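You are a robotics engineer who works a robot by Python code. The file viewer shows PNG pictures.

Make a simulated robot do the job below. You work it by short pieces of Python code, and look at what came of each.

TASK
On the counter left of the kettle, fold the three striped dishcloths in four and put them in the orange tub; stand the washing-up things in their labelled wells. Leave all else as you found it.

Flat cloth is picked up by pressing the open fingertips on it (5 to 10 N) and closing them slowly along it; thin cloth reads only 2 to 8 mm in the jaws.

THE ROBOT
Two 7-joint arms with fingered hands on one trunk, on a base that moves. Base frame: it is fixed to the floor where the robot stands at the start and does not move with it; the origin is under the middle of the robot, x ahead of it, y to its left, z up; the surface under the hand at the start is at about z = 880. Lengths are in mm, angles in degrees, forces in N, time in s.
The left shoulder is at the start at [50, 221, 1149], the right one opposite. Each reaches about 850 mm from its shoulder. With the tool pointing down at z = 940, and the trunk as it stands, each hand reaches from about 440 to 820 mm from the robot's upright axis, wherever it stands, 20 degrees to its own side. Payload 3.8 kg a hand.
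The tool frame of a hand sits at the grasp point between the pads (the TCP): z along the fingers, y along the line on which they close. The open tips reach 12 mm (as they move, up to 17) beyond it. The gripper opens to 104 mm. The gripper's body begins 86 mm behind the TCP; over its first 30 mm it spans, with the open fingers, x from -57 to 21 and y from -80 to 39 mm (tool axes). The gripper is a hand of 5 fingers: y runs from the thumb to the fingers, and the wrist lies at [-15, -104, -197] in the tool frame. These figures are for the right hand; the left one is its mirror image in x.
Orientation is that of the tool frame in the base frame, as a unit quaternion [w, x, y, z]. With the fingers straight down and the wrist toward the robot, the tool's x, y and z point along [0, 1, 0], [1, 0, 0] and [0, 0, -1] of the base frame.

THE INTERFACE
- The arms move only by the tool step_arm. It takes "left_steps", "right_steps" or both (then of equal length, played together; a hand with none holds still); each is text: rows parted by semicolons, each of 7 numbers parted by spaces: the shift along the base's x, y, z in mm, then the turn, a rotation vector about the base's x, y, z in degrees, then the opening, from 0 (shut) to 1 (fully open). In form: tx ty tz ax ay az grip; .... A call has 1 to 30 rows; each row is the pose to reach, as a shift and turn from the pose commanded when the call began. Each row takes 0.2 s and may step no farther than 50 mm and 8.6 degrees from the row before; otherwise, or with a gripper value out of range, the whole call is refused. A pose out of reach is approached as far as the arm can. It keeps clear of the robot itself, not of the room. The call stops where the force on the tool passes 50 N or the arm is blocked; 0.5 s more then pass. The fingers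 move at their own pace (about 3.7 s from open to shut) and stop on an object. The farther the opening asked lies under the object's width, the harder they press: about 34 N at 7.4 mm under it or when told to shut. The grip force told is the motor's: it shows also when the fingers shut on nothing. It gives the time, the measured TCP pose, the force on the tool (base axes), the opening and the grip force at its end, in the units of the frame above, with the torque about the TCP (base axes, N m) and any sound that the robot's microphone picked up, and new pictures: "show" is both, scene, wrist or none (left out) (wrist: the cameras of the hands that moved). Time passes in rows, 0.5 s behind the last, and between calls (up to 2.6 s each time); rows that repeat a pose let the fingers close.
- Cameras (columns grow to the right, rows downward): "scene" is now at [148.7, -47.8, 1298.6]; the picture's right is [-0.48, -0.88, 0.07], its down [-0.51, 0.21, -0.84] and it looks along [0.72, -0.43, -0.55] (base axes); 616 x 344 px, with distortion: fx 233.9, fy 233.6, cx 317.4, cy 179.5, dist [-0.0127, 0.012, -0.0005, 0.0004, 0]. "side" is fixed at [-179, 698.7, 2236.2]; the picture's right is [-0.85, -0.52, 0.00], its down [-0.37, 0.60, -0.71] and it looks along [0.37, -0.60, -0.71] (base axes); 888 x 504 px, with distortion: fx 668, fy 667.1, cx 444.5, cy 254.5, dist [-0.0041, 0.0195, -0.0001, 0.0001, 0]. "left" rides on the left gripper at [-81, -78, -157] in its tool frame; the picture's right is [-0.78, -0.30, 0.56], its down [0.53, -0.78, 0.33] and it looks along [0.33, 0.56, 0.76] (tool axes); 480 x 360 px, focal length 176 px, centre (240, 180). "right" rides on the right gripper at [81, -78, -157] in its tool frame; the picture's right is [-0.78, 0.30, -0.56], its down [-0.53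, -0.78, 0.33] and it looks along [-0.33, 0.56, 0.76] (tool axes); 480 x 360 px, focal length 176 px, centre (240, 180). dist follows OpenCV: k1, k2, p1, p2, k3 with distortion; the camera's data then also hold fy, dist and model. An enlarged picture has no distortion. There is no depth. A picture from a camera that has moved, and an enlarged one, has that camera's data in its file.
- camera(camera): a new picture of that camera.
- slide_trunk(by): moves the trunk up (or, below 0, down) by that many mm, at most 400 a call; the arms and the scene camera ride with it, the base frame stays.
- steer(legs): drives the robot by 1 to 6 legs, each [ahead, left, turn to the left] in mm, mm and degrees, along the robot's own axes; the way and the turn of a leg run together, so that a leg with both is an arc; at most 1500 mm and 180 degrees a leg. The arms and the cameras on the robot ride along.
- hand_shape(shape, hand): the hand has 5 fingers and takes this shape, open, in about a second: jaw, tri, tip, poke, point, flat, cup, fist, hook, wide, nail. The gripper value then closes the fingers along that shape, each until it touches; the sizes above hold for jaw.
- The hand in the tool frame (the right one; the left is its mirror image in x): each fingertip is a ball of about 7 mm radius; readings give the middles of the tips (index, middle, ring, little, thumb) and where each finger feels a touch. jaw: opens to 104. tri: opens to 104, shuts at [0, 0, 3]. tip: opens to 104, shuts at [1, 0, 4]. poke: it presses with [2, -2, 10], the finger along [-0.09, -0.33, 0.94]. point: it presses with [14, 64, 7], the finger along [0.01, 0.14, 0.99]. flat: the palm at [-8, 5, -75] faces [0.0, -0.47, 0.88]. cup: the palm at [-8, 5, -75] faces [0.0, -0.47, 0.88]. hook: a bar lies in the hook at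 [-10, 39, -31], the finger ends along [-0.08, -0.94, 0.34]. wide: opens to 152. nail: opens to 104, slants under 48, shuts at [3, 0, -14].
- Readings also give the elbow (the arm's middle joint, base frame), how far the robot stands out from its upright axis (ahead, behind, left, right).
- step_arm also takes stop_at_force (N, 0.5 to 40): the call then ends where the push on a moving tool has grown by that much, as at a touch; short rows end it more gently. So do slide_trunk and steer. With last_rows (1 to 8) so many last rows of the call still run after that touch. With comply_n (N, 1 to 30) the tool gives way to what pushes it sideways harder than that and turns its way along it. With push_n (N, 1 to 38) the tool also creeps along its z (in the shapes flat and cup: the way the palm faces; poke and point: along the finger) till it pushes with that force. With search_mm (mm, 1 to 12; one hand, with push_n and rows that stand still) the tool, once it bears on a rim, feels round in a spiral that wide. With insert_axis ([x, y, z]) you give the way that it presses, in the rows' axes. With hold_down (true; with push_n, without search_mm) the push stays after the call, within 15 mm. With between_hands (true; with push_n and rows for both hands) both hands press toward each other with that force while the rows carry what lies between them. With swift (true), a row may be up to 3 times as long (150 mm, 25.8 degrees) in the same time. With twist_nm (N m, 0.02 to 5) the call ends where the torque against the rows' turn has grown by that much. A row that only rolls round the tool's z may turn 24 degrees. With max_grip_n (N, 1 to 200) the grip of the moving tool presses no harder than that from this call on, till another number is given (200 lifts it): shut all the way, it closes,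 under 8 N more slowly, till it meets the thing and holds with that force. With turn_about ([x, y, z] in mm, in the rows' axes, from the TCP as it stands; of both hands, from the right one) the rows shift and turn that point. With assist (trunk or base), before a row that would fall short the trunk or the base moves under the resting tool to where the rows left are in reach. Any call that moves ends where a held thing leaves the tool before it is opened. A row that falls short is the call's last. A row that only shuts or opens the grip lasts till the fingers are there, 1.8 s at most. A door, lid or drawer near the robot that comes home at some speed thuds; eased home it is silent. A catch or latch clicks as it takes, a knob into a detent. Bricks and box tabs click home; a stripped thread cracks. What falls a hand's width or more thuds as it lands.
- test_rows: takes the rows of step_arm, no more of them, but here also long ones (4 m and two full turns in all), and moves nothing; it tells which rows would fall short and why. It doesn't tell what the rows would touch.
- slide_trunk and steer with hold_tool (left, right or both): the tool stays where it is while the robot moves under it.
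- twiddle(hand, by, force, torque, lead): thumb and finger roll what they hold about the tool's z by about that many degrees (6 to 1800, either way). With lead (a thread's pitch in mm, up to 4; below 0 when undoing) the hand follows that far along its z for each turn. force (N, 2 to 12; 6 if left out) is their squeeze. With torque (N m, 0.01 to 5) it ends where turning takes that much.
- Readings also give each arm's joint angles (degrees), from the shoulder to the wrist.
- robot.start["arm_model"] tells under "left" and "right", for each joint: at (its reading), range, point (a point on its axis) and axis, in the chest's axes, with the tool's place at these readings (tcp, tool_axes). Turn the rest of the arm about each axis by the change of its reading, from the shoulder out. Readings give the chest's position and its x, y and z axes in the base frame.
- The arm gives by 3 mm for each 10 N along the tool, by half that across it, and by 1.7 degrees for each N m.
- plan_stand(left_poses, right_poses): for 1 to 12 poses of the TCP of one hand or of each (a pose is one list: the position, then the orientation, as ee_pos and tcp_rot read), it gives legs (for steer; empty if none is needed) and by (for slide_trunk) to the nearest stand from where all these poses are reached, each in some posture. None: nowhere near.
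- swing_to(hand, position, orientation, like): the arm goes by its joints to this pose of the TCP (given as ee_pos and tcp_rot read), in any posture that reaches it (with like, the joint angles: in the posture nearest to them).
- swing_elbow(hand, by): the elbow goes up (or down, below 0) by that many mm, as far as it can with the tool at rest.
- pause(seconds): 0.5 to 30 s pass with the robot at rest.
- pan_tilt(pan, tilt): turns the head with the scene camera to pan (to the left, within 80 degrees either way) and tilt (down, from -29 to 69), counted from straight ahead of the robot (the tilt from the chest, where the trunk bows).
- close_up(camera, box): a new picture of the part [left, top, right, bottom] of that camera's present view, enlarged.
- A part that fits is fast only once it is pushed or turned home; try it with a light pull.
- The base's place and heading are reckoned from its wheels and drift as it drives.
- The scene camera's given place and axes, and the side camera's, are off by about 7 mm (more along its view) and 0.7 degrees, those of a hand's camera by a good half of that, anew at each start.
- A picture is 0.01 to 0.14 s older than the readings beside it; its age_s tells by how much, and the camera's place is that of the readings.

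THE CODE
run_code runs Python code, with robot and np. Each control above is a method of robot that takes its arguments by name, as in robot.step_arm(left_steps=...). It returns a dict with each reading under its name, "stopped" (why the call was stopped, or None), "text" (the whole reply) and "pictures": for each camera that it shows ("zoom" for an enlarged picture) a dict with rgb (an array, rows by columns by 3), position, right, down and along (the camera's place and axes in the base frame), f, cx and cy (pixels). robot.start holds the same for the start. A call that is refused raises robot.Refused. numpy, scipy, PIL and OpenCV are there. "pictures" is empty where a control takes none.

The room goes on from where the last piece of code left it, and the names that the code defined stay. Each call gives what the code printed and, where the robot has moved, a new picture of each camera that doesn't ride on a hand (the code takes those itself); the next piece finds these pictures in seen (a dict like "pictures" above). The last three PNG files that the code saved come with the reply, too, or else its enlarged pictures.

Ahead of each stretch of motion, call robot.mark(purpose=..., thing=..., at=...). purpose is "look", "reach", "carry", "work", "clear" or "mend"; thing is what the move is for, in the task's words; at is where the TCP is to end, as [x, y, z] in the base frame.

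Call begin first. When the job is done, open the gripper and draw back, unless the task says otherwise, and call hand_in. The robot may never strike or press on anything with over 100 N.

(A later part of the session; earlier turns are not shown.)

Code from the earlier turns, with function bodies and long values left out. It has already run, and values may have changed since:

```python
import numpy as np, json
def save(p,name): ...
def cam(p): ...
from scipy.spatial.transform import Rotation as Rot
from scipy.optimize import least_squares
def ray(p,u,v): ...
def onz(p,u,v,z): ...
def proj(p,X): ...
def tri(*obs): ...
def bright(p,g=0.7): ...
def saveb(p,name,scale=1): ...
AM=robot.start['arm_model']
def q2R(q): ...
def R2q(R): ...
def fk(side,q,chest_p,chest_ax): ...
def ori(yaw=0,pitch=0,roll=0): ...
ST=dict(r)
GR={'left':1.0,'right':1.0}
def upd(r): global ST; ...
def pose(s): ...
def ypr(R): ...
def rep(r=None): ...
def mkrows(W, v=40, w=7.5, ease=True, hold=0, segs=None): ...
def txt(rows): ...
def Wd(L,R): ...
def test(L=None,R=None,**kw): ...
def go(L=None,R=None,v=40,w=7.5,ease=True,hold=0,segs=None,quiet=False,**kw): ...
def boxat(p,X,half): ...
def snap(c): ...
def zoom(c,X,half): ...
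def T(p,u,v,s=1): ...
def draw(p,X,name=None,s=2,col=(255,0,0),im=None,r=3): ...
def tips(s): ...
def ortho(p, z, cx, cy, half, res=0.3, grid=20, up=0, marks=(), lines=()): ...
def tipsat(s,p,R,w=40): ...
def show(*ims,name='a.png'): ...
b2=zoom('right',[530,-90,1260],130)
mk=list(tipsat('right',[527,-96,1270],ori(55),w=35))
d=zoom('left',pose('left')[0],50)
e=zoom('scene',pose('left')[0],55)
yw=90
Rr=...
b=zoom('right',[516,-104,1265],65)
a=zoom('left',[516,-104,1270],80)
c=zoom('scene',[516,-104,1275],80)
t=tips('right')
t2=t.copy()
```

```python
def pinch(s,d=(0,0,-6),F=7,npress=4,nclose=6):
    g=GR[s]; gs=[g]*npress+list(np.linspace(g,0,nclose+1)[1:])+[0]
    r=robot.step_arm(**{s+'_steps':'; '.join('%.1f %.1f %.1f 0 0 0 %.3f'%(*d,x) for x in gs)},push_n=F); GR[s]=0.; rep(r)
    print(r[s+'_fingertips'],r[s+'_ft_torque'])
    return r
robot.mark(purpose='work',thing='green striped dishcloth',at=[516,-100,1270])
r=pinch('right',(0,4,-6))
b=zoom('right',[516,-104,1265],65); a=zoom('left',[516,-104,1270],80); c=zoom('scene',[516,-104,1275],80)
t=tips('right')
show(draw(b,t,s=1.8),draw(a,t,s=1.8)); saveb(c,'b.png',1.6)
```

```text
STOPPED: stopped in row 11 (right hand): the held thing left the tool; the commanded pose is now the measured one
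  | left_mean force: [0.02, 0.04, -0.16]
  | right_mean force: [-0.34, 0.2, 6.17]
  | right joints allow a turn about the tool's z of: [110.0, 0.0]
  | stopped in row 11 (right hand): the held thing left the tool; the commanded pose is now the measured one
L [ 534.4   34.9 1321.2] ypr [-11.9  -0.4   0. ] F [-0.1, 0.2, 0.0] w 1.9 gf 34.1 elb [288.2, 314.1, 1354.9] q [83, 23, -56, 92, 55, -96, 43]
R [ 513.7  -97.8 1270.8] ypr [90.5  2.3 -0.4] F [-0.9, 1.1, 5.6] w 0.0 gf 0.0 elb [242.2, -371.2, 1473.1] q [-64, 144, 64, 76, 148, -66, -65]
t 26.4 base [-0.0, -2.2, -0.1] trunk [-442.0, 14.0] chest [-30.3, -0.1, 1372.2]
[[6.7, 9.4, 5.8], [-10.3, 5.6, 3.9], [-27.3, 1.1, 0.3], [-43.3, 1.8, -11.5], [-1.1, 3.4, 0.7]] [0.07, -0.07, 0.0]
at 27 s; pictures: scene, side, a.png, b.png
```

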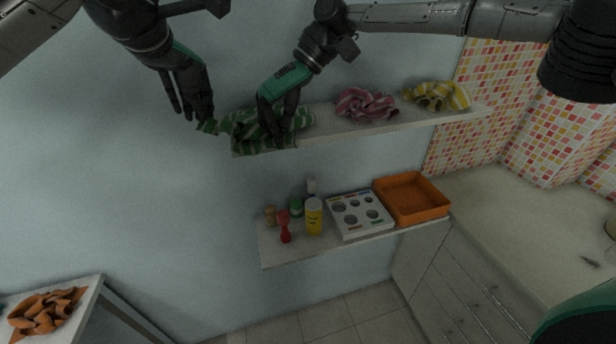

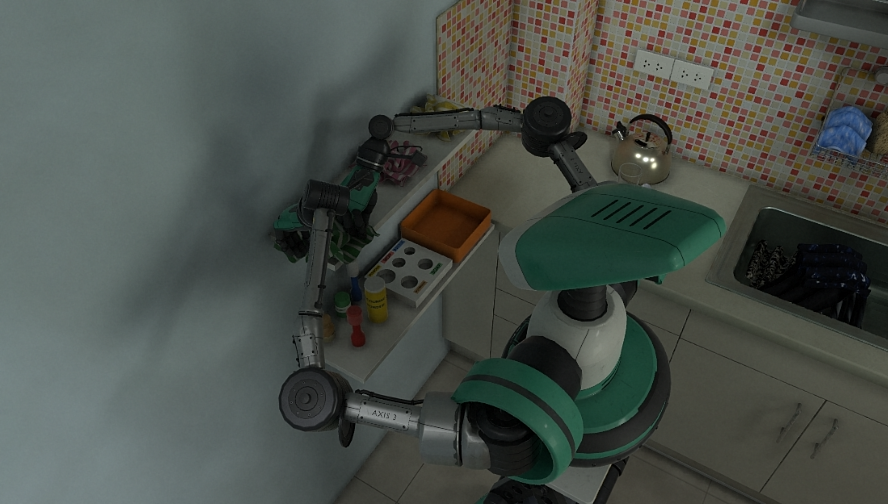

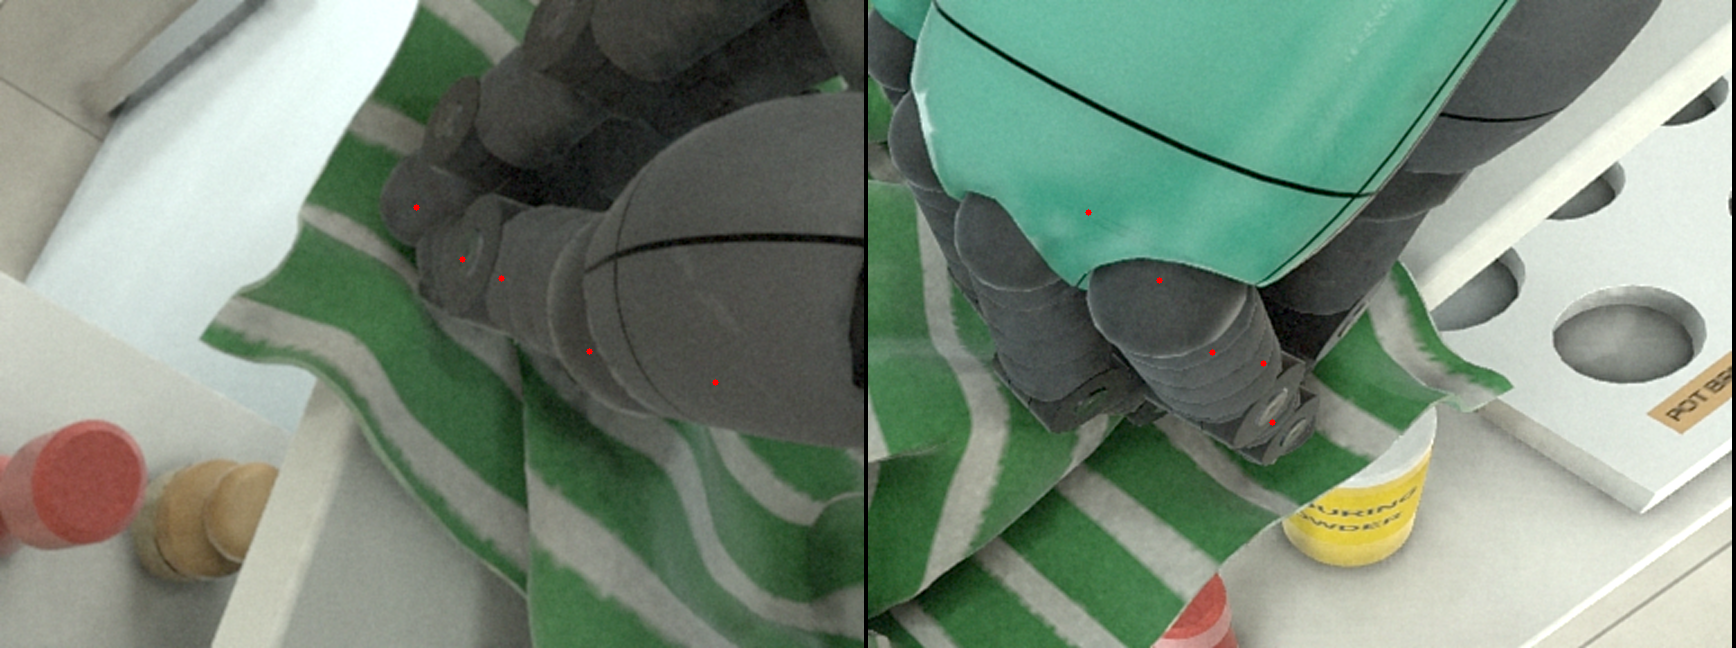

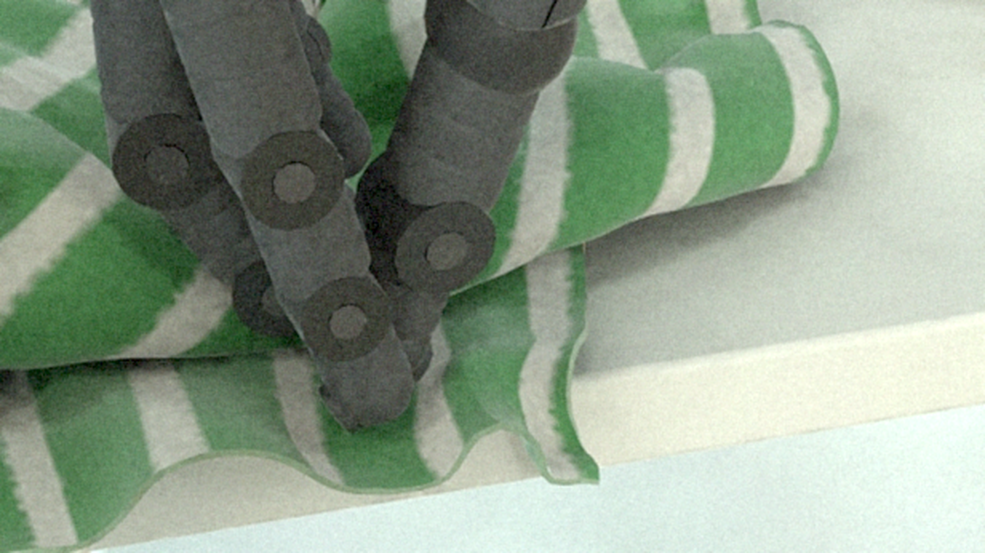

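```python
Rr=[([490,-100,1295],ori(85,5),0.2),([450,-115,1300],ori(50,30),0.36),([435,-118,1285],ori(12,55),0.36)]
test(None,Rr,v=30)
Rr2=Rr+[([493,-108,1262],ori(10,55),0.36)]
test(None,Rr2,v=30)
robot.mark(purpose='mend',thing='green striped dishcloth',at=[495,-98,1270])
r=robot.step_arm(right_steps='-4 0 0 0 0 0 0; -9 0 0 0 0 0 0; -14 0 0 0 0 0 0; -18 0 0 0 0 0 0',push_n=6); rep(r)
b=zoom('right',[500,-104,1265],75); c=zoom('scene',[500,-104,1275],90)
show(draw(b,tips('right'),s=1.6),draw(c,tips('right'),s=1.6))
```

```text
14 rows: right hand would fall short: row 12, 13, 14 (row 12: joint 2, 4 at its end (1 is at the shoulder); short by 6.0 mm and 9.0 degrees; the last pose is in reach with the trunk moved by -250.0 mm; with assist the robot looks for a place from which the rows are in reach)
19 rows: right hand would fall short: row 13, 14, 15, 16, 17, 18 (row 13: joint 2, 4 at its end (1 is at the shoulder); short by 3.0 mm and 6.0 degrees; another posture of the arm reaches the last pose; with assist the robot looks for a place from which the rows are in reach)
  | right joints allow a turn about the tool's z of: [120.0, -10.0]
L [ 534.4   35.  1321.1] ypr [-11.9  -0.4   0. ] F [-0.1, 0.1, -0.2] w 1.9 gf 34.4 elb [288.2, 314.1, 1354.9] q [83, 23, -56, 92, 55, -96, 43]
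R [ 496.3  -97.9 1270. ] ypr [90.4  2.2 -0.5] F [0.8, 0.3, 4.9] w 0.0 gf 34.4 elb [232.0, -384.1, 1475.9] q [-62, 141, 63, 82, 147, -64, -63]
t 30.3 base [-0.1, -2.2, -0.1] trunk [-442.0, 14.0] chest [-30.2, 0.0, 1372.1]
at 31 s; pictures: scene, side, a.png
```

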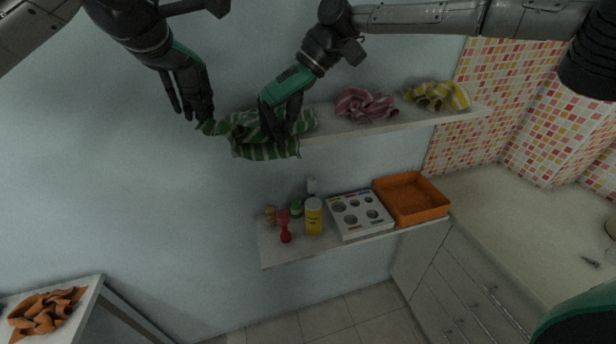

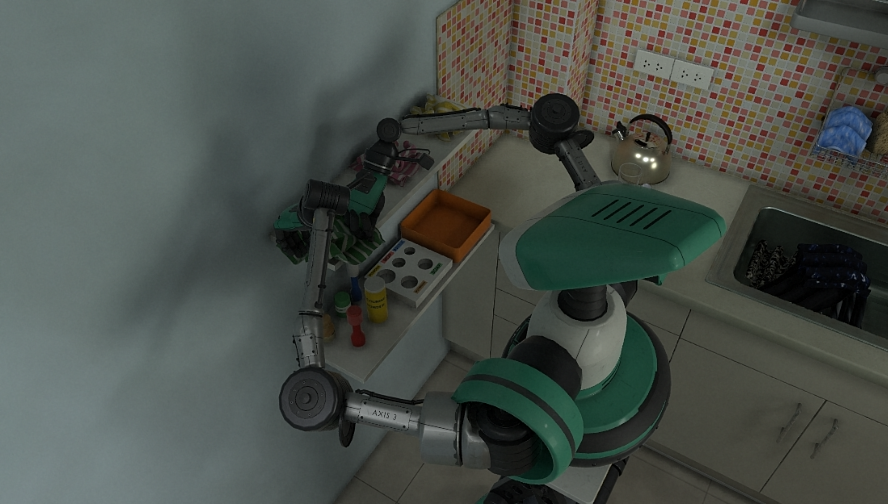

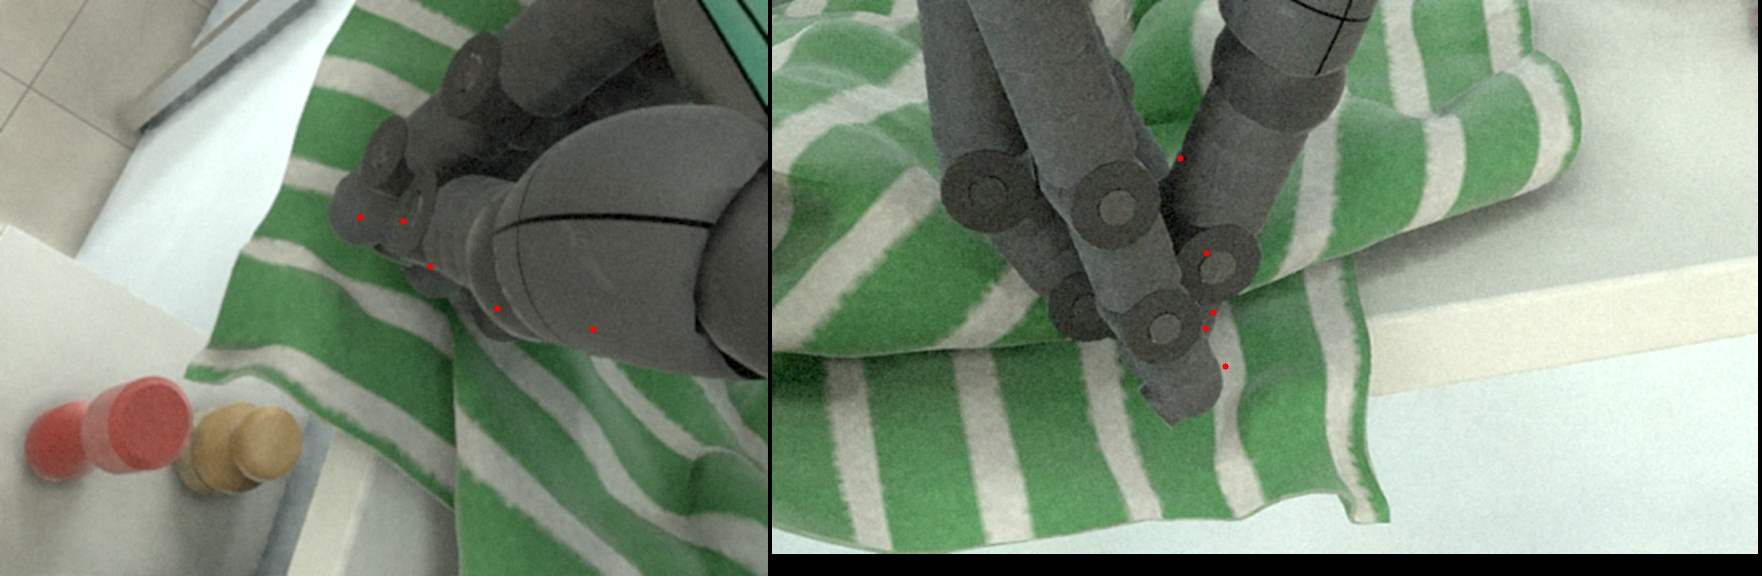

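```python
print('B',tri(T(b,187,374,1.6),T(c,1390-772,522,1.6)))
for yw,pt in ((60,50),(70,45),(55,45)):
    Rr=[([490,-104,1290],ori(88,6),0.15),([470,-145,1295],ori((90+yw)/2,pt/2+5),0.36),([460,-160,1275],ori(yw,pt),0.36),([482,-110,1260],ori(yw,pt),0.36)]
    test(None,Rr,v=30)
```

```text
B (array([ 483.8, -123.3, 1227. ]), [1.8, 1.8])
13 rows: right hand would fall short: row 8, 9, 10, 11, 12, 13 (row 8: joint 1, 5 at its end (1 is at the shoulder); short by 7.0 mm and 8.0 degrees; another posture of the arm reaches the last pose; with assist the robot looks for a place from which the rows are in reach)
11 rows: right hand would fall short: row 7, 8, 9, 10, 11 (row 7: joint 1, 5 at its end (1 is at the shoulder); short by 11.0 mm and 9.0 degrees; another posture of the arm reaches the last pose; with assist the robot looks for a place from which the rows are in reach)
13 rows: right hand would fall short: row 10, 11, 12, 13 (row 10: joint 1, 5 at its end (1 is at the shoulder); short by 8.0 mm and 3.0 degrees; another posture of the arm reaches the last pose; with assist the robot looks for a place from which the rows are in reach)
at 33 s; pictures: scene, side
```

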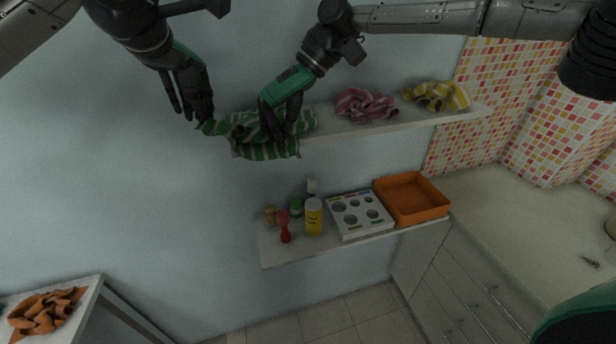

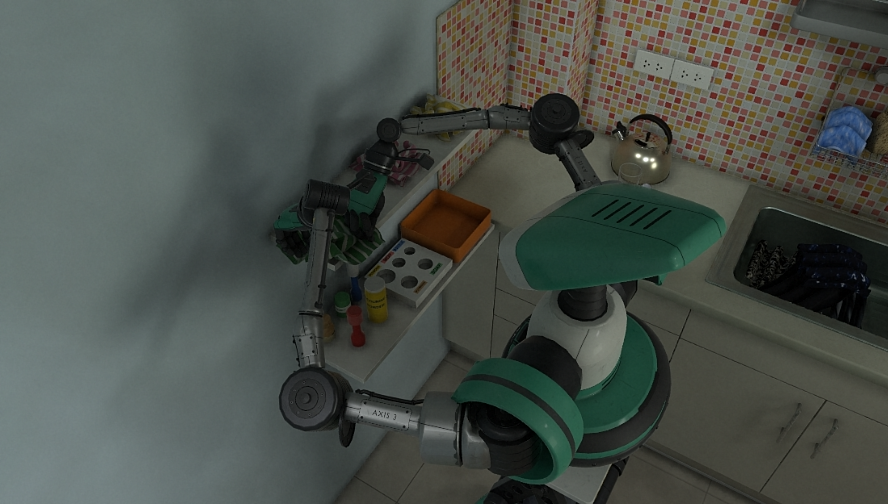

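```python
def chest(): return np.array(ST['chest position']),np.array(ST['chest axes'])
def ik(s,p,R,q0,ch=None,elbow_z=None,wq=0.02):
    cp,ca=ch or chest(); rg=np.array(AM[s]['range']); Rm=R.as_matrix()
    def f(q):
        P,t,Rt=fk(s,q,cp,ca)
        e=[*(t-p),*(np.degrees(Rot.from_matrix(Rt@Rm.T).as_rotvec())*3),*(wq*(q-q0))]
        if elbow_z is not None: e.append(0.2*(P[3][2]-elbow_z))
        return np.array(e)
    o=least_squares(f,np.clip(q0,rg[:,0]+2.1,rg[:,1]-2.1),bounds=(rg[:,0]+2,rg[:,1]-2))
    return o.x,np.linalg.norm(o.fun[:6])
qn=np.array(ST['right_joint angles'])
np.set_printoptions(precision=0)
for tgt,Rt in (([455,-165,1270],ori(62,52)),([482,-110,1255],ori(62,52)),([440,-240,1300],ori(50,35))):
  print(tgt)
  for ez in (1450,1400,1350,1300,1250,1200):
    for q0 in ([40,50,0,100,60,-50,0],[-30,120,40,100,140,-30,-30]):
        q,e=ik('right',np.array(tgt),Rt,np.array(q0,float),elbow_z=ez)
        if e<1: print('  ',ez,q,fk('right',q,*chest())[0][3])
np.set_printoptions(precision=1)
```

```text
[455, -165, 1270]
   1300 [ 20.  75. -23. 114. 159. -33. -83.] [  64. -500. 1299.]
   1250 [ 11.  64.  -9. 114. 140. -38. -68.] [  63. -482. 1249.]
   1250 [ 11.  64.  -9. 114. 140. -38. -68.] [  63. -482. 1250.]
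   1200 [  9.  52.  -1. 114. 123. -47. -57.] [  67. -451. 1200.]
   1200 [  9.  52.  -1. 114. 123. -46. -58.] [  66. -452. 1200.]
[482, -110, 1255]
   1300 [ 47.  69. -53. 111. 161. -25. -86.] [ 113. -486. 1299.]
   1250 [ 29.  61. -31. 111. 137. -30. -68.] [ 107. -469. 1249.]
   1200 [ 20.  50. -17. 111. 119. -39. -56.] [ 104. -439. 1200.]
[440, -240, 1300]
   1400 [-64.  85.  70. 119. 136. -35. -47.] [  18. -514. 1365.]
   1400 [-64.  85.  70. 119. 136. -35. -47.] [  18. -514. 1365.]
   1350 [-35.  83.  43. 120. 131. -37. -44.] [  19. -513. 1348.]
   1350 [-38.  83.  45. 120. 131. -36. -44.] [  18. -514. 1350.]
   1300 [ -7.  74.  21. 120. 118. -45. -35.] [  28. -505. 1300.]
   1300 [ -7.  74.  21. 120. 118. -44. -36.] [  28. -505. 1300.]
   1250 [  3.  63.  17. 120. 107. -54. -30.] [  44. -486. 1250.]
   1250 [  3.  63.  17. 120. 107. -54. -30.] [  44. -486. 1250.]
   1200 [ 10.  50.  17. 120.  97. -66. -27.] [  68. -451. 1200.]
   1200 [ 10.  50.  17. 120.  97. -66. -27.] [  68. -452. 1200.]
at 33 s; pictures: none, as the robot has not moved
```

```python
HANDPTS=np.array([[6,35,10],[-43,35,-5],[0,-35,10],[21,45,-86],[-57,45,-86],[21,-80,-86],[-57,-80,-86],[81,-78,-157],[-15,-104,-197]],float)
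def handpts(s,t,Rm):
    h=HANDPTS.copy()
    if s=='left': h[:,0]*=-1
    return h@Rm.T+t
def simpath(s,qa,qb,n=9):
    for u in np.linspace(0,1,n):
        P,t,Rm=fk(s,qa+(qb-qa)*u,*chest()); h=handpts(s,t,Rm)
        print('%.2f'%u,t.round(0),ypr(Rot.from_matrix(Rm)),'maxx',h[:,0].max().round(0),'elb',P[3].round(0))
qa,e=ik('right',np.array([450,-170,1320]),ori(70,12),qn); print(qa,e)
qb,e=ik('right',np.array([450,-170,1272]),ori(62,52),np.array([10,52,0,114,123,-47,-57.]),elbow_z=1200); print(qb,e)
simpath('right',qa,qb)
qa,e=ik('right',np.array([420,-260,1320]),ori(50,25),qn,elbow_z=1440); print(qa,e)
simpath('right',qa,qb)
```

```text
[-49.2 115.4  60.5 103.3 139.6 -55.3 -44.1] 0.01169288035089704
[  7.3  52.4   1.4 114.5 123.8 -47.2 -57.4] 0.0008328247881926212
0.00 [ 450. -170. 1320.] [70. 12.  0.] maxx 513.0 elb [ 132. -474. 1458.]
0.12 [ 454. -222. 1318.] [64.6 14.5 -2. ] maxx 512.0 elb [  97. -492. 1442.]
0.25 [ 452. -263. 1310.] [60.2 18.1 -2.9] maxx 505.0 elb [  67. -505. 1418.]
0.38 [ 448. -289. 1298.] [56.8 22.4 -2.8] maxx 500.0 elb [  43. -512. 1386.]
0.50 [ 445. -298. 1284.] [54.5 27.5 -1.9] maxx 496.0 elb [  27. -513. 1349.]
0.62 [ 444. -289. 1270.] [53.6 33.1 -0.5] maxx 495.0 elb [  22. -507. 1309.]
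0.75 [ 446. -264. 1261.] [54.2 39.1  0.7] maxx 496.0 elb [  26. -495. 1269.]
0.88 [ 449. -223. 1261.] [56.8 45.5  1.2] maxx 497.0 elb [  39. -477. 1232.]
1.00 [ 450. -170. 1272.] [62. 52.  0.] maxx 496.0 elb [  61. -453. 1200.]
[-64.   86.2  79.6 118.2 125.3 -49.2 -32.5] 2.0177928694288356
0.00 [ 421. -260. 1321.] [50.2 24.5  0.1] maxx 473.0 elb [  21. -514. 1372.]
0.12 [ 422. -284. 1312.] [48.  26.5 -0.2] maxx 473.0 elb [   5. -514. 1356.]
0.25 [ 422. -301. 1302.] [46.4 29.1  0.1] maxx 473.0 elb [  -7. -512. 1336.]
0.38 [ 423. -307. 1290.] [45.5 32.3  1. ] maxx 473.0 elb [ -12. -508. 1312.]
0.50 [ 427. -302. 1279.] [45.6 35.9  2.1] maxx 476.0 elb [ -11. -501. 1287.]
0.62 [ 433. -285. 1270.] [46.8 39.9  3.1] maxx 481.0 elb [  -3. -492. 1261.]
0.75 [ 440. -257. 1265.] [49.7 44.   3.5] maxx 488.0 elb [  12. -481. 1237.]
0.88 [ 446. -218. 1265.] [54.6 48.2  2.7] maxx 494.0 elb [  34. -468. 1216.]
1.00 [ 450. -170. 1272.] [62. 52.  0.] maxx 496.0 elb [  61. -453. 1200.]
at 33 s; pictures: none, as the robot has not moved
```

```python
robot.mark(purpose='mend',thing='green striped dishcloth',at=[435,-170,1270])
r=go(None,[([493,-100,1290],ori(88,3),0.1),([425,-150,1315],ori(68,12),0.4)],v=35)
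qa=np.array(ST['right_joint angles'])
tp=np.array([432,-170,1268.]); tR=ori(58,55)
qb,e=ik('right',tp,tR,np.array([10,52,0,114,123,-47,-57.]),elbow_z=1200); print(qb,e)
simpath('right',qa,qb)
```

```text
| right joints allow a turn about the tool's z of: [170.0, -110.0]
L [ 535.6   35.5 1320.7] ypr [-11.9  -0.5  -0.1] F [0.0, -0.1, -0.5] w 1.9 gf 34.1 elb [288.2, 314.1, 1354.9] q [83, 23, -56, 92, 55, -96, 43]
R [ 425.  -149.8 1312.9] ypr [68.  11.9  0.6] F [0.3, 0.1, 0.3] w 36.2 gf 0.1 elb [118.0, -479.2, 1461.9] q [-43, 114, 55, 112, 137, -50, -37]
t 34.5 base [-0.1, -2.2, -0.1] trunk [-442.0, 14.0] chest [-28.8, 0.5, 1372.4]
[ -4.7  53.3   8.2 121.3 126.8 -39.8 -61.1] 0.0062137737296972355
0.00 [ 425. -150. 1313.] [68.  11.8  0.6] maxx 488.0 elb [ 119. -478. 1463.]
0.12 [ 431. -189. 1309.] [64.2 15.6 -0.8] maxx 490.0 elb [  90. -495. 1441.]
0.25 [ 433. -219. 1302.] [61.1 19.9 -1.6] maxx 487.0 elb [  64. -506. 1414.]
0.38 [ 432. -239. 1291.] [58.6 24.8 -1.7] maxx 484.0 elb [  43. -512. 1382.]
0.50 [ 431. -248. 1280.] [56.7 30.  -1.4] maxx 482.0 elb [  27. -512. 1347.]
0.62 [ 431. -245. 1270.] [55.6 35.7 -0.8] maxx 480.0 elb [  17. -507. 1309.]
0.75 [ 431. -230. 1263.] [55.3 41.8 -0.1] maxx 479.0 elb [  13. -496. 1271.]
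0.88 [ 432. -204. 1261.] [56.  48.2  0.3] maxx 479.0 elb [  17. -479. 1234.]
1.00 [ 432. -170. 1268.] [58. 55.  0.] maxx 477.0 elb [  26. -457. 1200.]
at 35 s; pictures: scene, side
```

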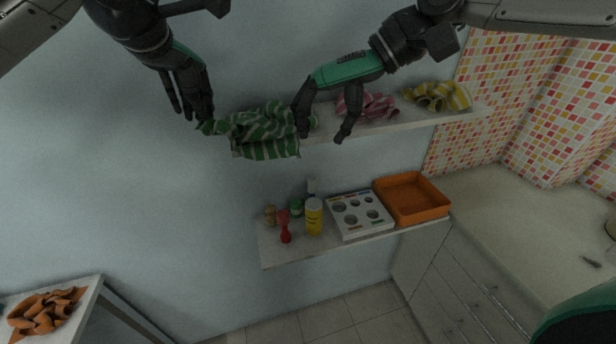

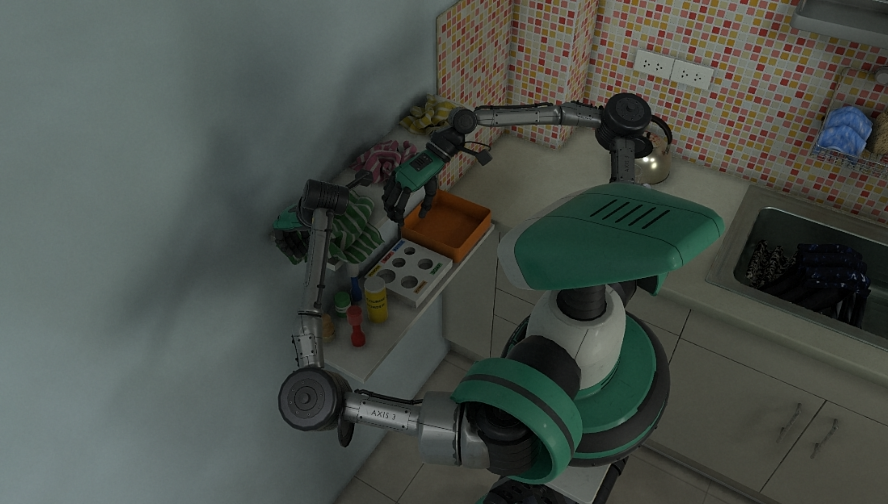

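```python
b=zoom('right',[490,-104,1245],80); a=zoom('left',[490,-104,1245],90); c=zoom('scene',[490,-104,1245],90); d=zoom('side',[490,-104,1245],100)
show(draw(b,[[484,-123,1227]],s=1.8),draw(a,[[484,-123,1227]],s=1.8)); show(draw(c,[[484,-123,1227]],s=1.4),draw(d,[[484,-123,1227]],s=1),name='b.png')
```

```text
at 35 s; pictures: a.png, b.png
```

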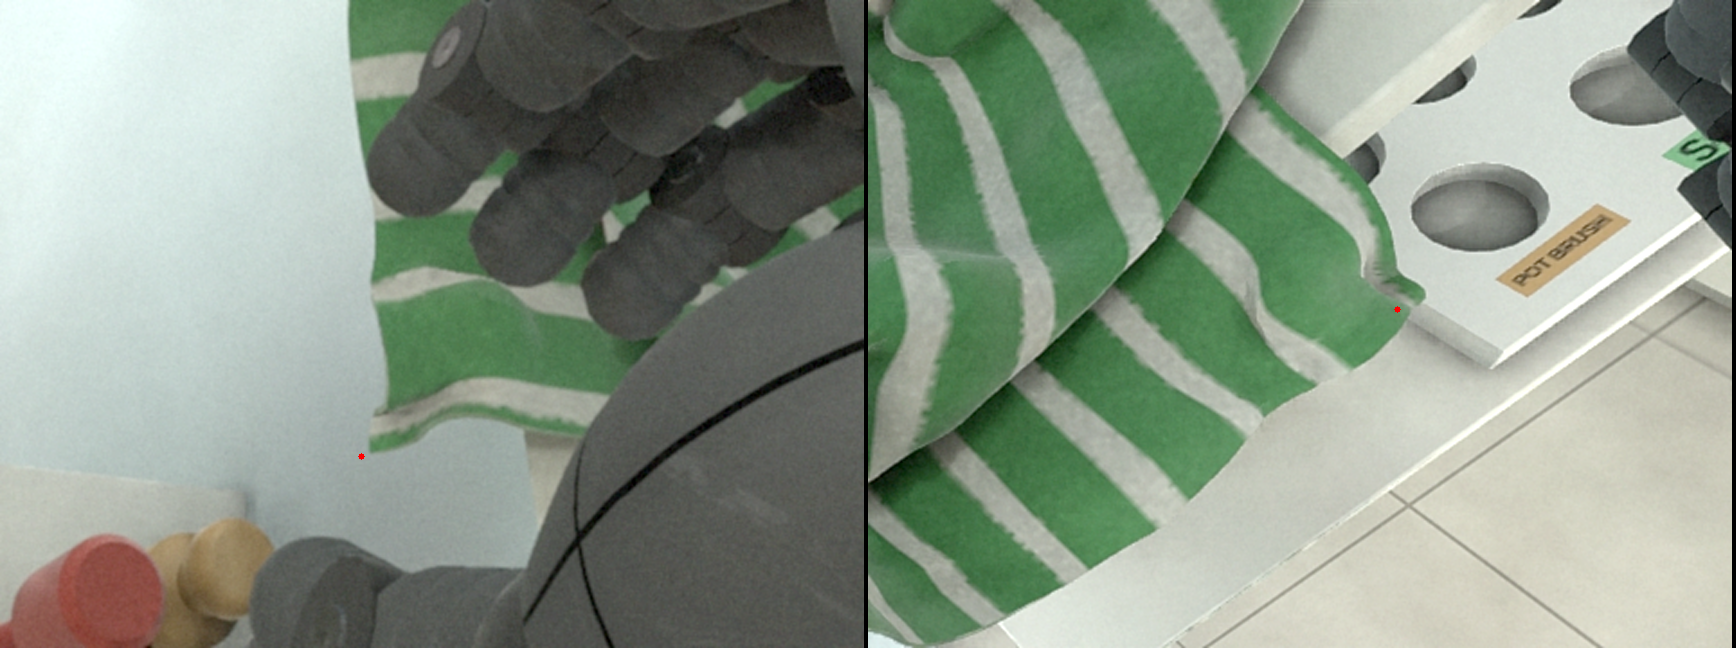

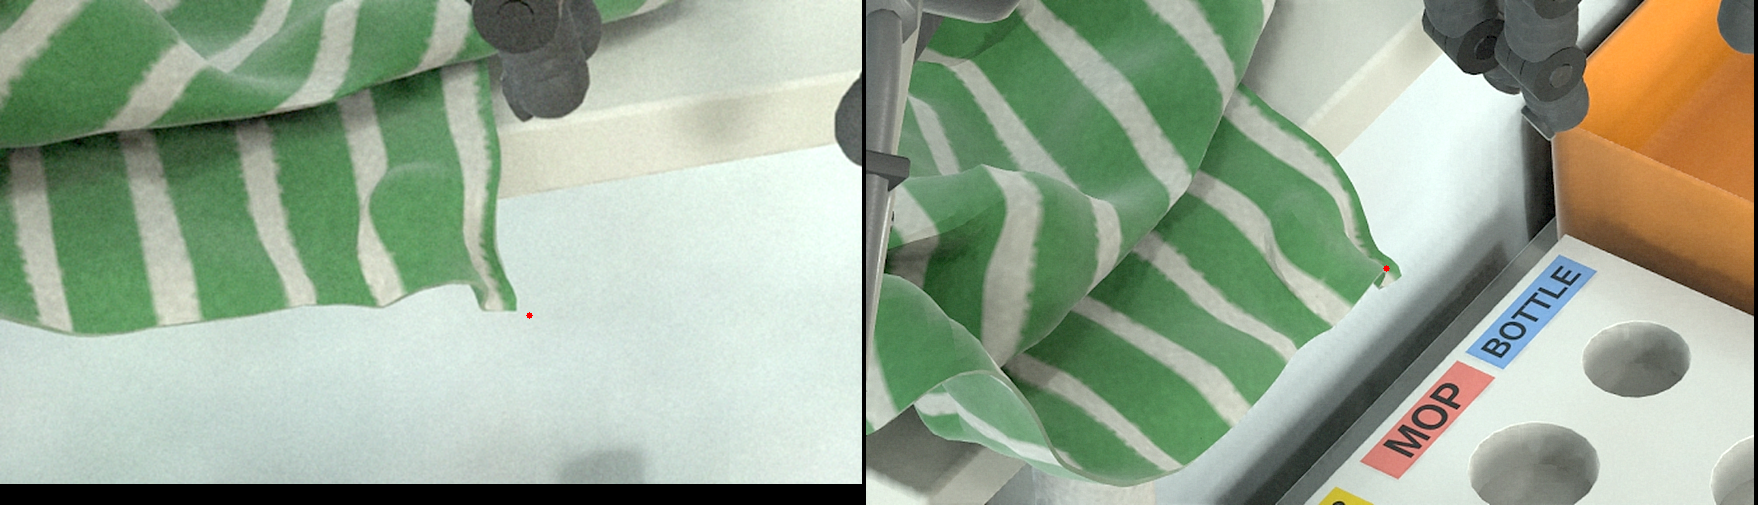

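```python
print('B',tri(T(b,369,451,1.8),T(a,1424-868,298,1.8),T(c,517,310,1.4),T(d,1401-866,276)),tri(T(b,369,451,1.8),T(a,1424-868,298,1.8)))
print('s2',tri(T(b,372,289,1.8),T(a,1333-868,377,1.8)),tri(T(b,372,289,1.8),T(a,1333-868,377,1.8),T(c,388,302,1.4),T(d,1346-866,320)))
print('s4',tri(T(b,353,82,1.8),T(a,1172-868,516,1.8)))
print('edge at shelf',tri(T(b,523,428,1.8),T(a,1325-868,143,1.8)))
print('bump',tri(T(b,510,295,1.8),T(a,1255-868,280,1.8)))
```

```text
B (array([ 481.6, -122.9, 1229.9]), [1.8, 3.5, 3.0, 3.5]) (array([ 481.2, -124.9, 1233.7]), [0.3, 0.3])
s2 (array([ 478. ,  -98.5, 1244.8]), [0.7, 0.7]) (array([ 478.1,  -96. , 1240.3]), [2.2, 4.2, 3.9, 4.2])
s4 (array([ 475.1,  -57.2, 1250.1]), [0.4, 0.4])
edge at shelf (array([ 506.2, -128.2, 1255.5]), [6.4, 6.4])
bump (array([ 498.7, -101.8, 1258.2]), [0.2, 0.2])
at 35 s; pictures: none, as the robot has not moved
```

```python
def seg(a,b,ra,rb,n=6): return [(*(np.array(a)+(np.array(b)-np.array(a))*u),ra+(rb-ra)*u) for u in np.linspace(0,1,n)]
def handmodel(s,w):
    h=w/2+7.5; S=[]
    for x,z in ((6,3),(-11,4),(-27,0),(-43,-14)):
        S+=seg((x,h,z),(x,h*0.8+18,z-30),8,9,4)+seg((x,h*0.8+18,z-30),(x*1.05+2,32,-82),9,11,5)
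    S+=seg((0,-h,3),(0,-h*0.9-14,-20),8,10,3)+seg((0,-h*0.9-14,-20),(0,-38-h*0.2,-55),10,14,4)+seg((0,-38-h*0.2,-55),(-3,-42,-100),15,18,4)
    for x in (3,-18,-39): S+=seg((x,22,-88),(x*0.6-6,-50,-140),18,24,5)
    S+=seg((-15,-55,-148),(-15,-104,-197),40,42,3)
    S+=[(88,-90,-172,24)]+seg((20,-85,-180),(88,-90,-172),8,8,3)
    S=np.array(S,float)
    if s=='left': S[:,0]*=-1
    return S
ENV={'ushelf':([505,-640,1241],[690,15,1260]),'wall':([684,-1300,0],[900,900,2500]),'lshelf':([471,-645,860],[690,19,877]),
     'counter':([-1500,-1300,830],[690,-648,877]),'pillar':([466,-1300,870],[690,-1078,2500]),'back':([-1500,-1400,870],[690,-1260,2500]),
     'tubF':([477,-633,877],[482,-440,939]),'tubB':([672,-633,877],[677,-440,939]),'tubL':([477,-444,877],[677,-439,939]),'tubR':([477,-633,877],[677,-628,939]),
     'holder':([483,-421,877],[654,-237,912]),'glass':([155,-1013,877],[226,-942,980]),'kettle':([100,-1250,877],[300,-1050,1110]),
     'powder':([528,-193,877],[583,-137,1012]),'mop':([528,-92,877],[570,-50,1005]),'soap':([618,-152,877],[664,-106,945]),'bottle':([624,-205,877],[658,-171,1031]),'pot':([600,-66,877],[652,-16,959]),
     'brk1':([590,-45,1135],[690,-30,1241]),'brk2':([590,-598,1135],[690,-580,1241])}
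def clear(S,skip=()):
    out={}
    for k,(lo,hi) in ENV.items():
        if k in skip: continue
        lo=np.array(lo);hi=np.array(hi)
        q=np.maximum(lo-S[:,:3],S[:,:3]-hi)
        d=np.linalg.norm(np.maximum(q,0),axis=1)+np.minimum(q.max(1),0)-S[:,3]
        out[k]=(round(float(d.min())),int(d.argmin()))
    return dict(sorted(out.items(),key=lambda kv:kv[1][0])[:3])
def handw(s,p,R,w):
    S=handmodel(s,w); S[:,:3]=R.apply(S[:,:3])+np.array(p); return S
def Rz(a): return Rot.from_euler('z',a,degrees=True)
for yw,pt,ro in ((55,65,-22),(50,70,-20),(45,70,-15),(60,70,-25)):
    Rg=ori(yw,pt)*Rz(ro); pg=np.array([486,-106,1248.])
    q,e=ik('right',pg,Rg,qb,elbow_z=1200)
    print(yw,pt,ro,q.round(0),round(e,1),clear(handw('right',pg,Rg,52)),clear(handw('right',pg,Rg,0)), (Rg.apply([0,1,0])@np.array([-.62,0,.78])).round(2))
```

```text
55 65 -22 [  20.   50.  -22.  105.  146.  -41. -104.] 0.0 {'ushelf': (13, 9), 'brk1': (101, 18), 'wall': (163, 27)} {'ushelf': (-5, 18), 'brk1': (101, 18), 'wall': (161, 27)} 0.71
50 70 -20 [  16.   52.  -24.  109.  160.  -33. -118.] 0.0 {'ushelf': (14, 9), 'brk1': (105, 18), 'wall': (166, 27)} {'ushelf': (-5, 18), 'brk1': (104, 18), 'wall': (165, 27)} 0.72
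45 70 -15 [  10.   52.  -21.  115.  162.  -23. -119.] 0.6 {'ushelf': (13, 9), 'brk1': (104, 9), 'wall': (166, 27)} {'ushelf': (-7, 18), 'brk1': (105, 9), 'wall': (167, 27)} 0.68
60 70 -25 [  25.   49.  -26.   98.  155.  -51. -114.] 0.0 {'ushelf': (16, 9), 'brk1': (105, 18), 'wall': (167, 27)} {'ushelf': (-3, 18), 'brk1': (100, 18), 'wall': (161, 27)} 0.8
at 35 s; pictures: none, as the robot has not moved
```

```python
Rg=ori(55,62)*Rz(-22); pg=np.array([484,-106,1250.])
pre=pg-Rg.apply([0,0,1])*62+np.array([-12,0,-14]); print(pre)
qb,e=ik('right',pre,Rg,qb,elbow_z=1190); print(qb,e)
qa=np.array(ST['right_joint angles'])
mn=[]
for u in np.linspace(0,1,11):
    P,t,Rm=fk('right',qa+(qb-qa)*u,*chest()); mn.append(clear(handw('right',t,Rot.from_matrix(Rm),42))['ushelf'][0])
print(mn)
if min(mn)>12:
    r=robot.swing_to(hand='right',position=pre.tolist(),orientation=R2q(Rg),like=qb.tolist()); rep(r)
    b=zoom('right',pg,80); a=zoom('left',pg,90); c=zoom('scene',pg,90)
    tt=tipsat('right',pg,Rg,50)
    show(draw(b,np.vstack([tt,pg]),s=1.8),draw(a,np.vstack([tt,pg]),s=1.8))
```

```text
[ 440.6 -150.8 1265.1]
[  4.4  50.6  -1.  114.3 136.9 -48.  -90.7] 0.01217860061766487
[66, 63, 59, 55, 50, 45, 40, 38, 37, 40, 49]
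L [ 535.1   35.  1321.6] ypr [-11.9  -0.4   0. ] F [-0.1, 0.2, -0.2] w 1.9 gf 33.9 elb [288.2, 314.1, 1354.9] q [83, 23, -56, 92, 55, -96, 43]
R [ 440.3 -150.  1264.9] ypr [ 95.4  54.7 -35. ] F [1.0, 0.4, 1.4] w 39.4 gf 0.0 elb [56.0, -484.9, 1253.0] q [8, 66, -12, 114, 159, -40, -107]
t 37.0 base [-0.1, -2.2, -0.1] trunk [-442.0, 14.0] chest [-29.8, -0.0, 1372.6]
at 37 s; pictures: scene, side, a.png
```

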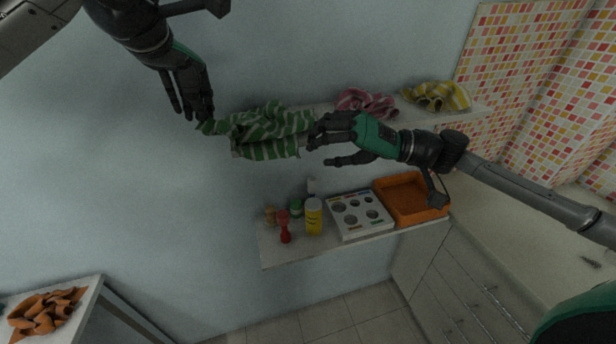

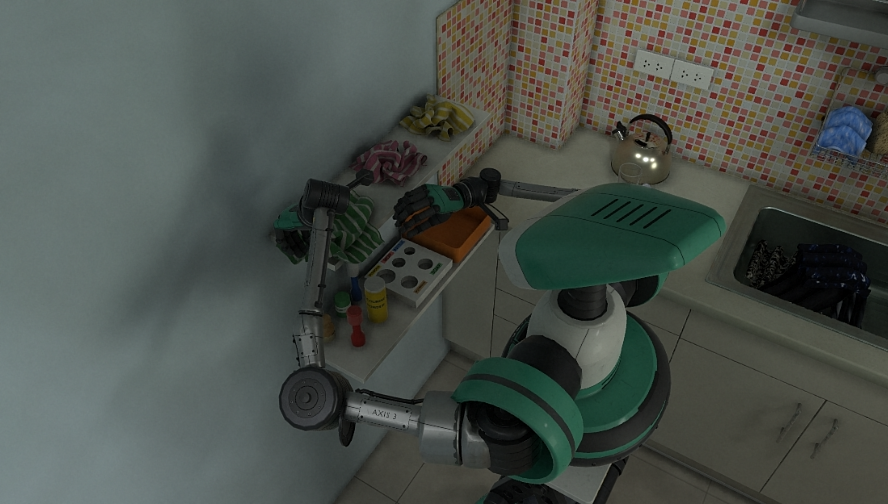

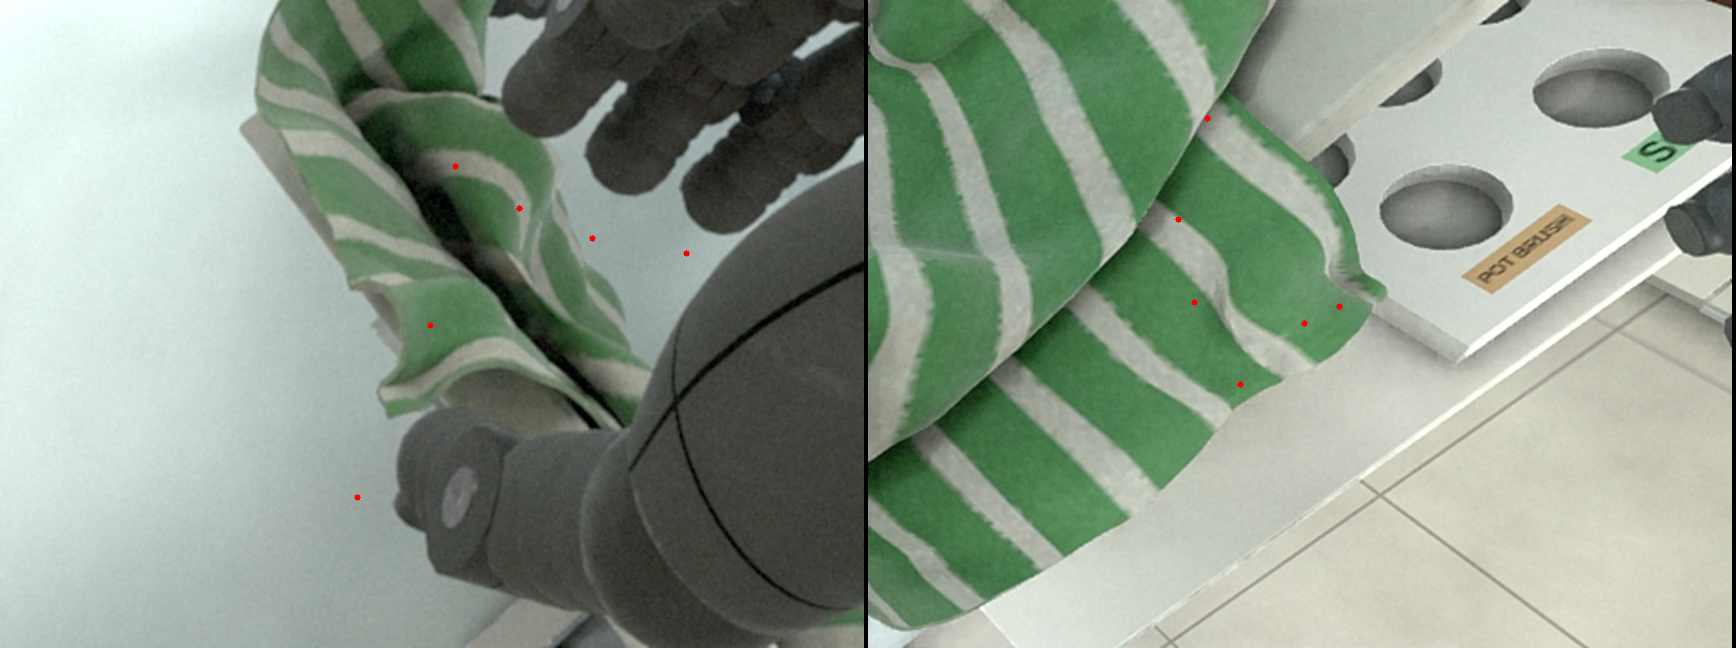

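```python
pg=np.array([486,-103,1250.])
Rr=[(pg-Rg.apply([0,0,1])*28+[-3,0,-9],Rg,0.48),(pg+[0,0,-3],Rg,0.48)]
if test(None,Rr,v=20):
    robot.mark(purpose='reach',thing='green striped dishcloth',at=pg.tolist())
    r=go(None,Rr,v=20)
    b=zoom('right',pg,70); c=zoom('scene',pg,70)
    show(draw(b,[pg],s=1.8),draw(c,[pg],s=1.6))
```

```text
5 rows: every row is in reach
  | right joints allow a turn about the tool's z of: [70.0, -140.0]
L [ 535.3   35.1 1320.9] ypr [-11.9  -0.4   0. ] F [-0.1, 0.1, -0.1] w 1.9 gf 34.3 elb [288.1, 314.0, 1354.0] q [83, 23, -56, 92, 55, -96, 43]
R [ 486.2 -103.3 1246.8] ypr [ 95.9  55.1 -35.2] F [1.4, 1.1, 1.8] w 48.6 gf 0.0 elb [106.0, -433.9, 1194.8] q [21, 49, -21, 106, 138, -42, -96]
t 38.5 base [-0.1, -2.2, -0.1] trunk [-442.0, 14.0] chest [-29.6, 0.2, 1372.4]
at 38 s; pictures: scene, side, a.png
```

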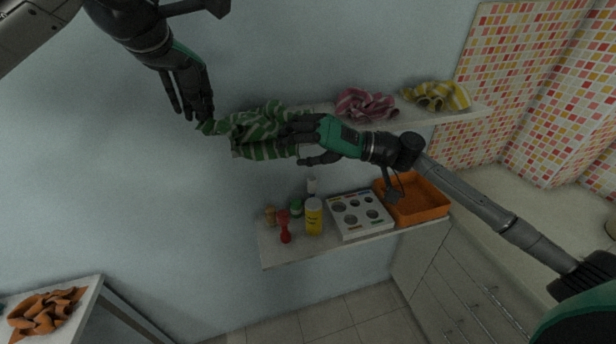

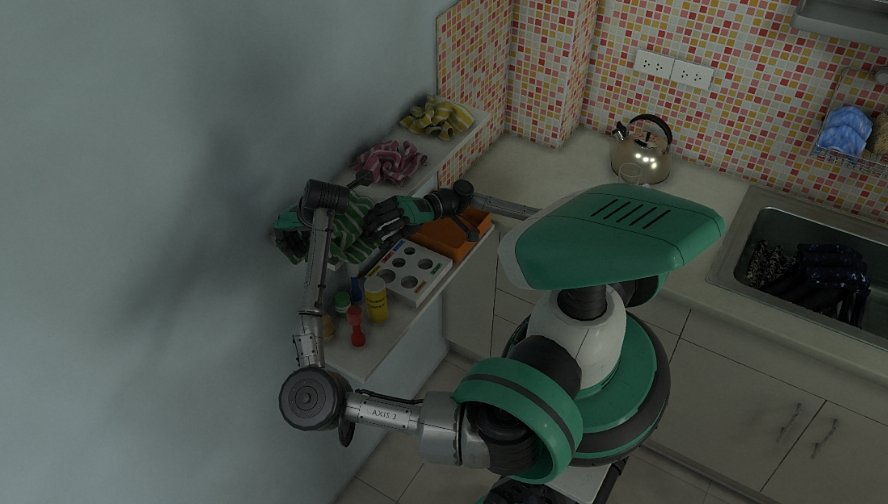

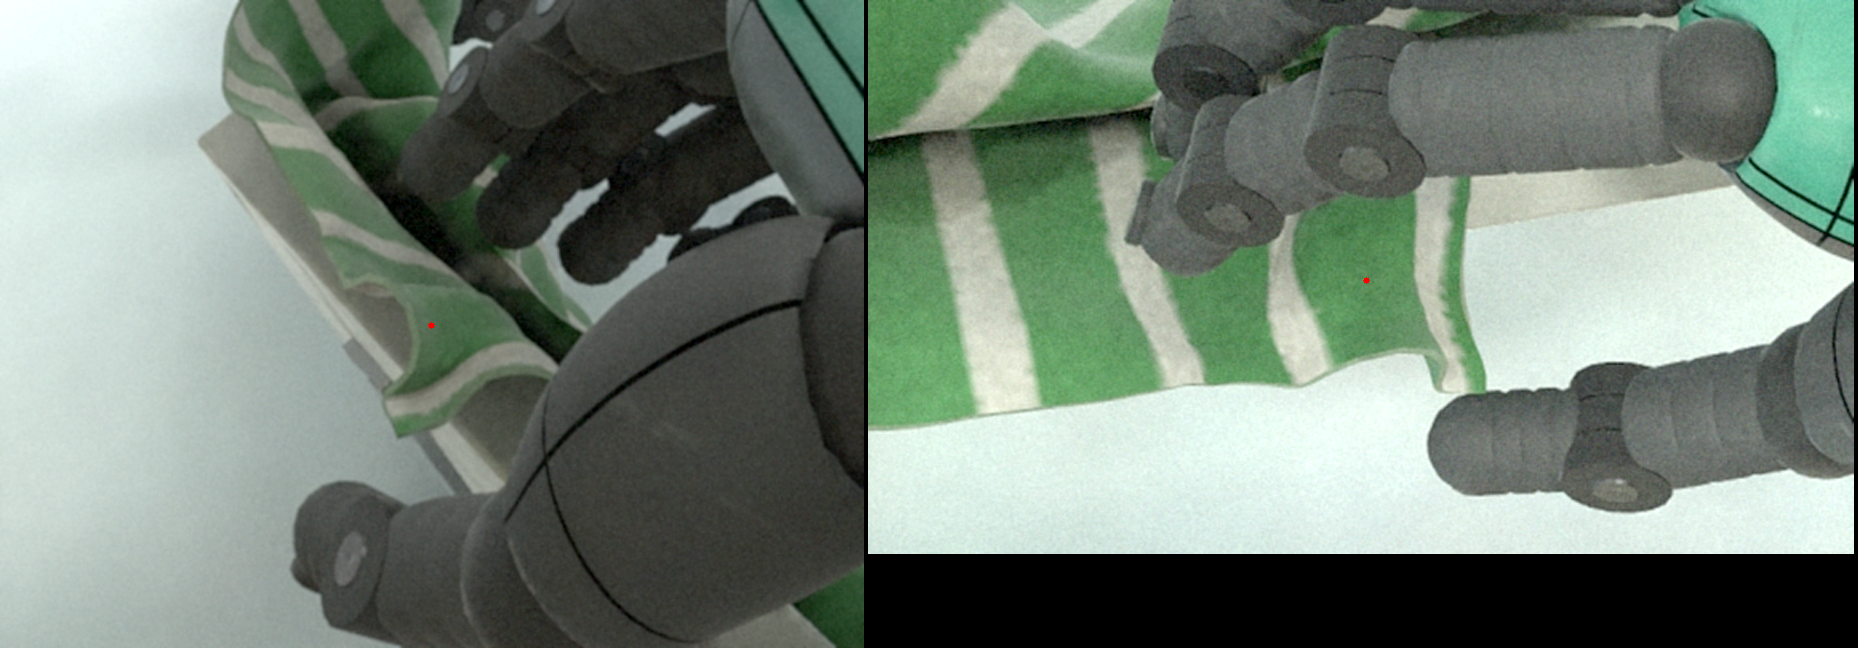

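```python
robot.mark(purpose='work',thing='green striped dishcloth',at=pg.tolist())
r=robot.step_arm(right_steps='0 1 1 0 0 0 0.3; 0 2 2 0 0 0 0.15; 0 2 3 0 0 0 0; 0 2 3 0 0 0 0'); GR['right']=0.; rep(r); print(r['right_fingertips'])
b=zoom('right',pg,70); c=zoom('scene',pg,70)
show(draw(b,[pg],s=1.8),draw(c,[pg],s=1.6))
```

```text
| right joints allow a turn about the tool's z of: [70.0, -140.0]
L [ 534.    35.4 1321.4] ypr [-11.9  -0.4   0. ] F [0.0, 0.0, -0.1] w 1.9 gf 33.9 elb [288.1, 314.0, 1354.0] q [83, 23, -56, 92, 55, -96, 43]
R [ 484.7 -101.3 1252.7] ypr [ 96.6  55.  -36.1] F [-0.4, 2.0, 7.0] w 0.0 gf 34.1 elb [108.0, -435.1, 1195.9] q [21, 49, -21, 106, 138, -41, -96]
t 41.0 base [-0.1, -2.2, -0.1] trunk [-442.0, 14.0] chest [-30.5, 0.6, 1372.3]
[[6.2, 1.2, 4.5], [-13.2, 4.2, 4.5], [-26.0, 5.4, -0.5], [-42.7, 1.5, -12.4], [-3.8, -2.8, 2.5]]
at 41 s; pictures: scene, side, a.png
```

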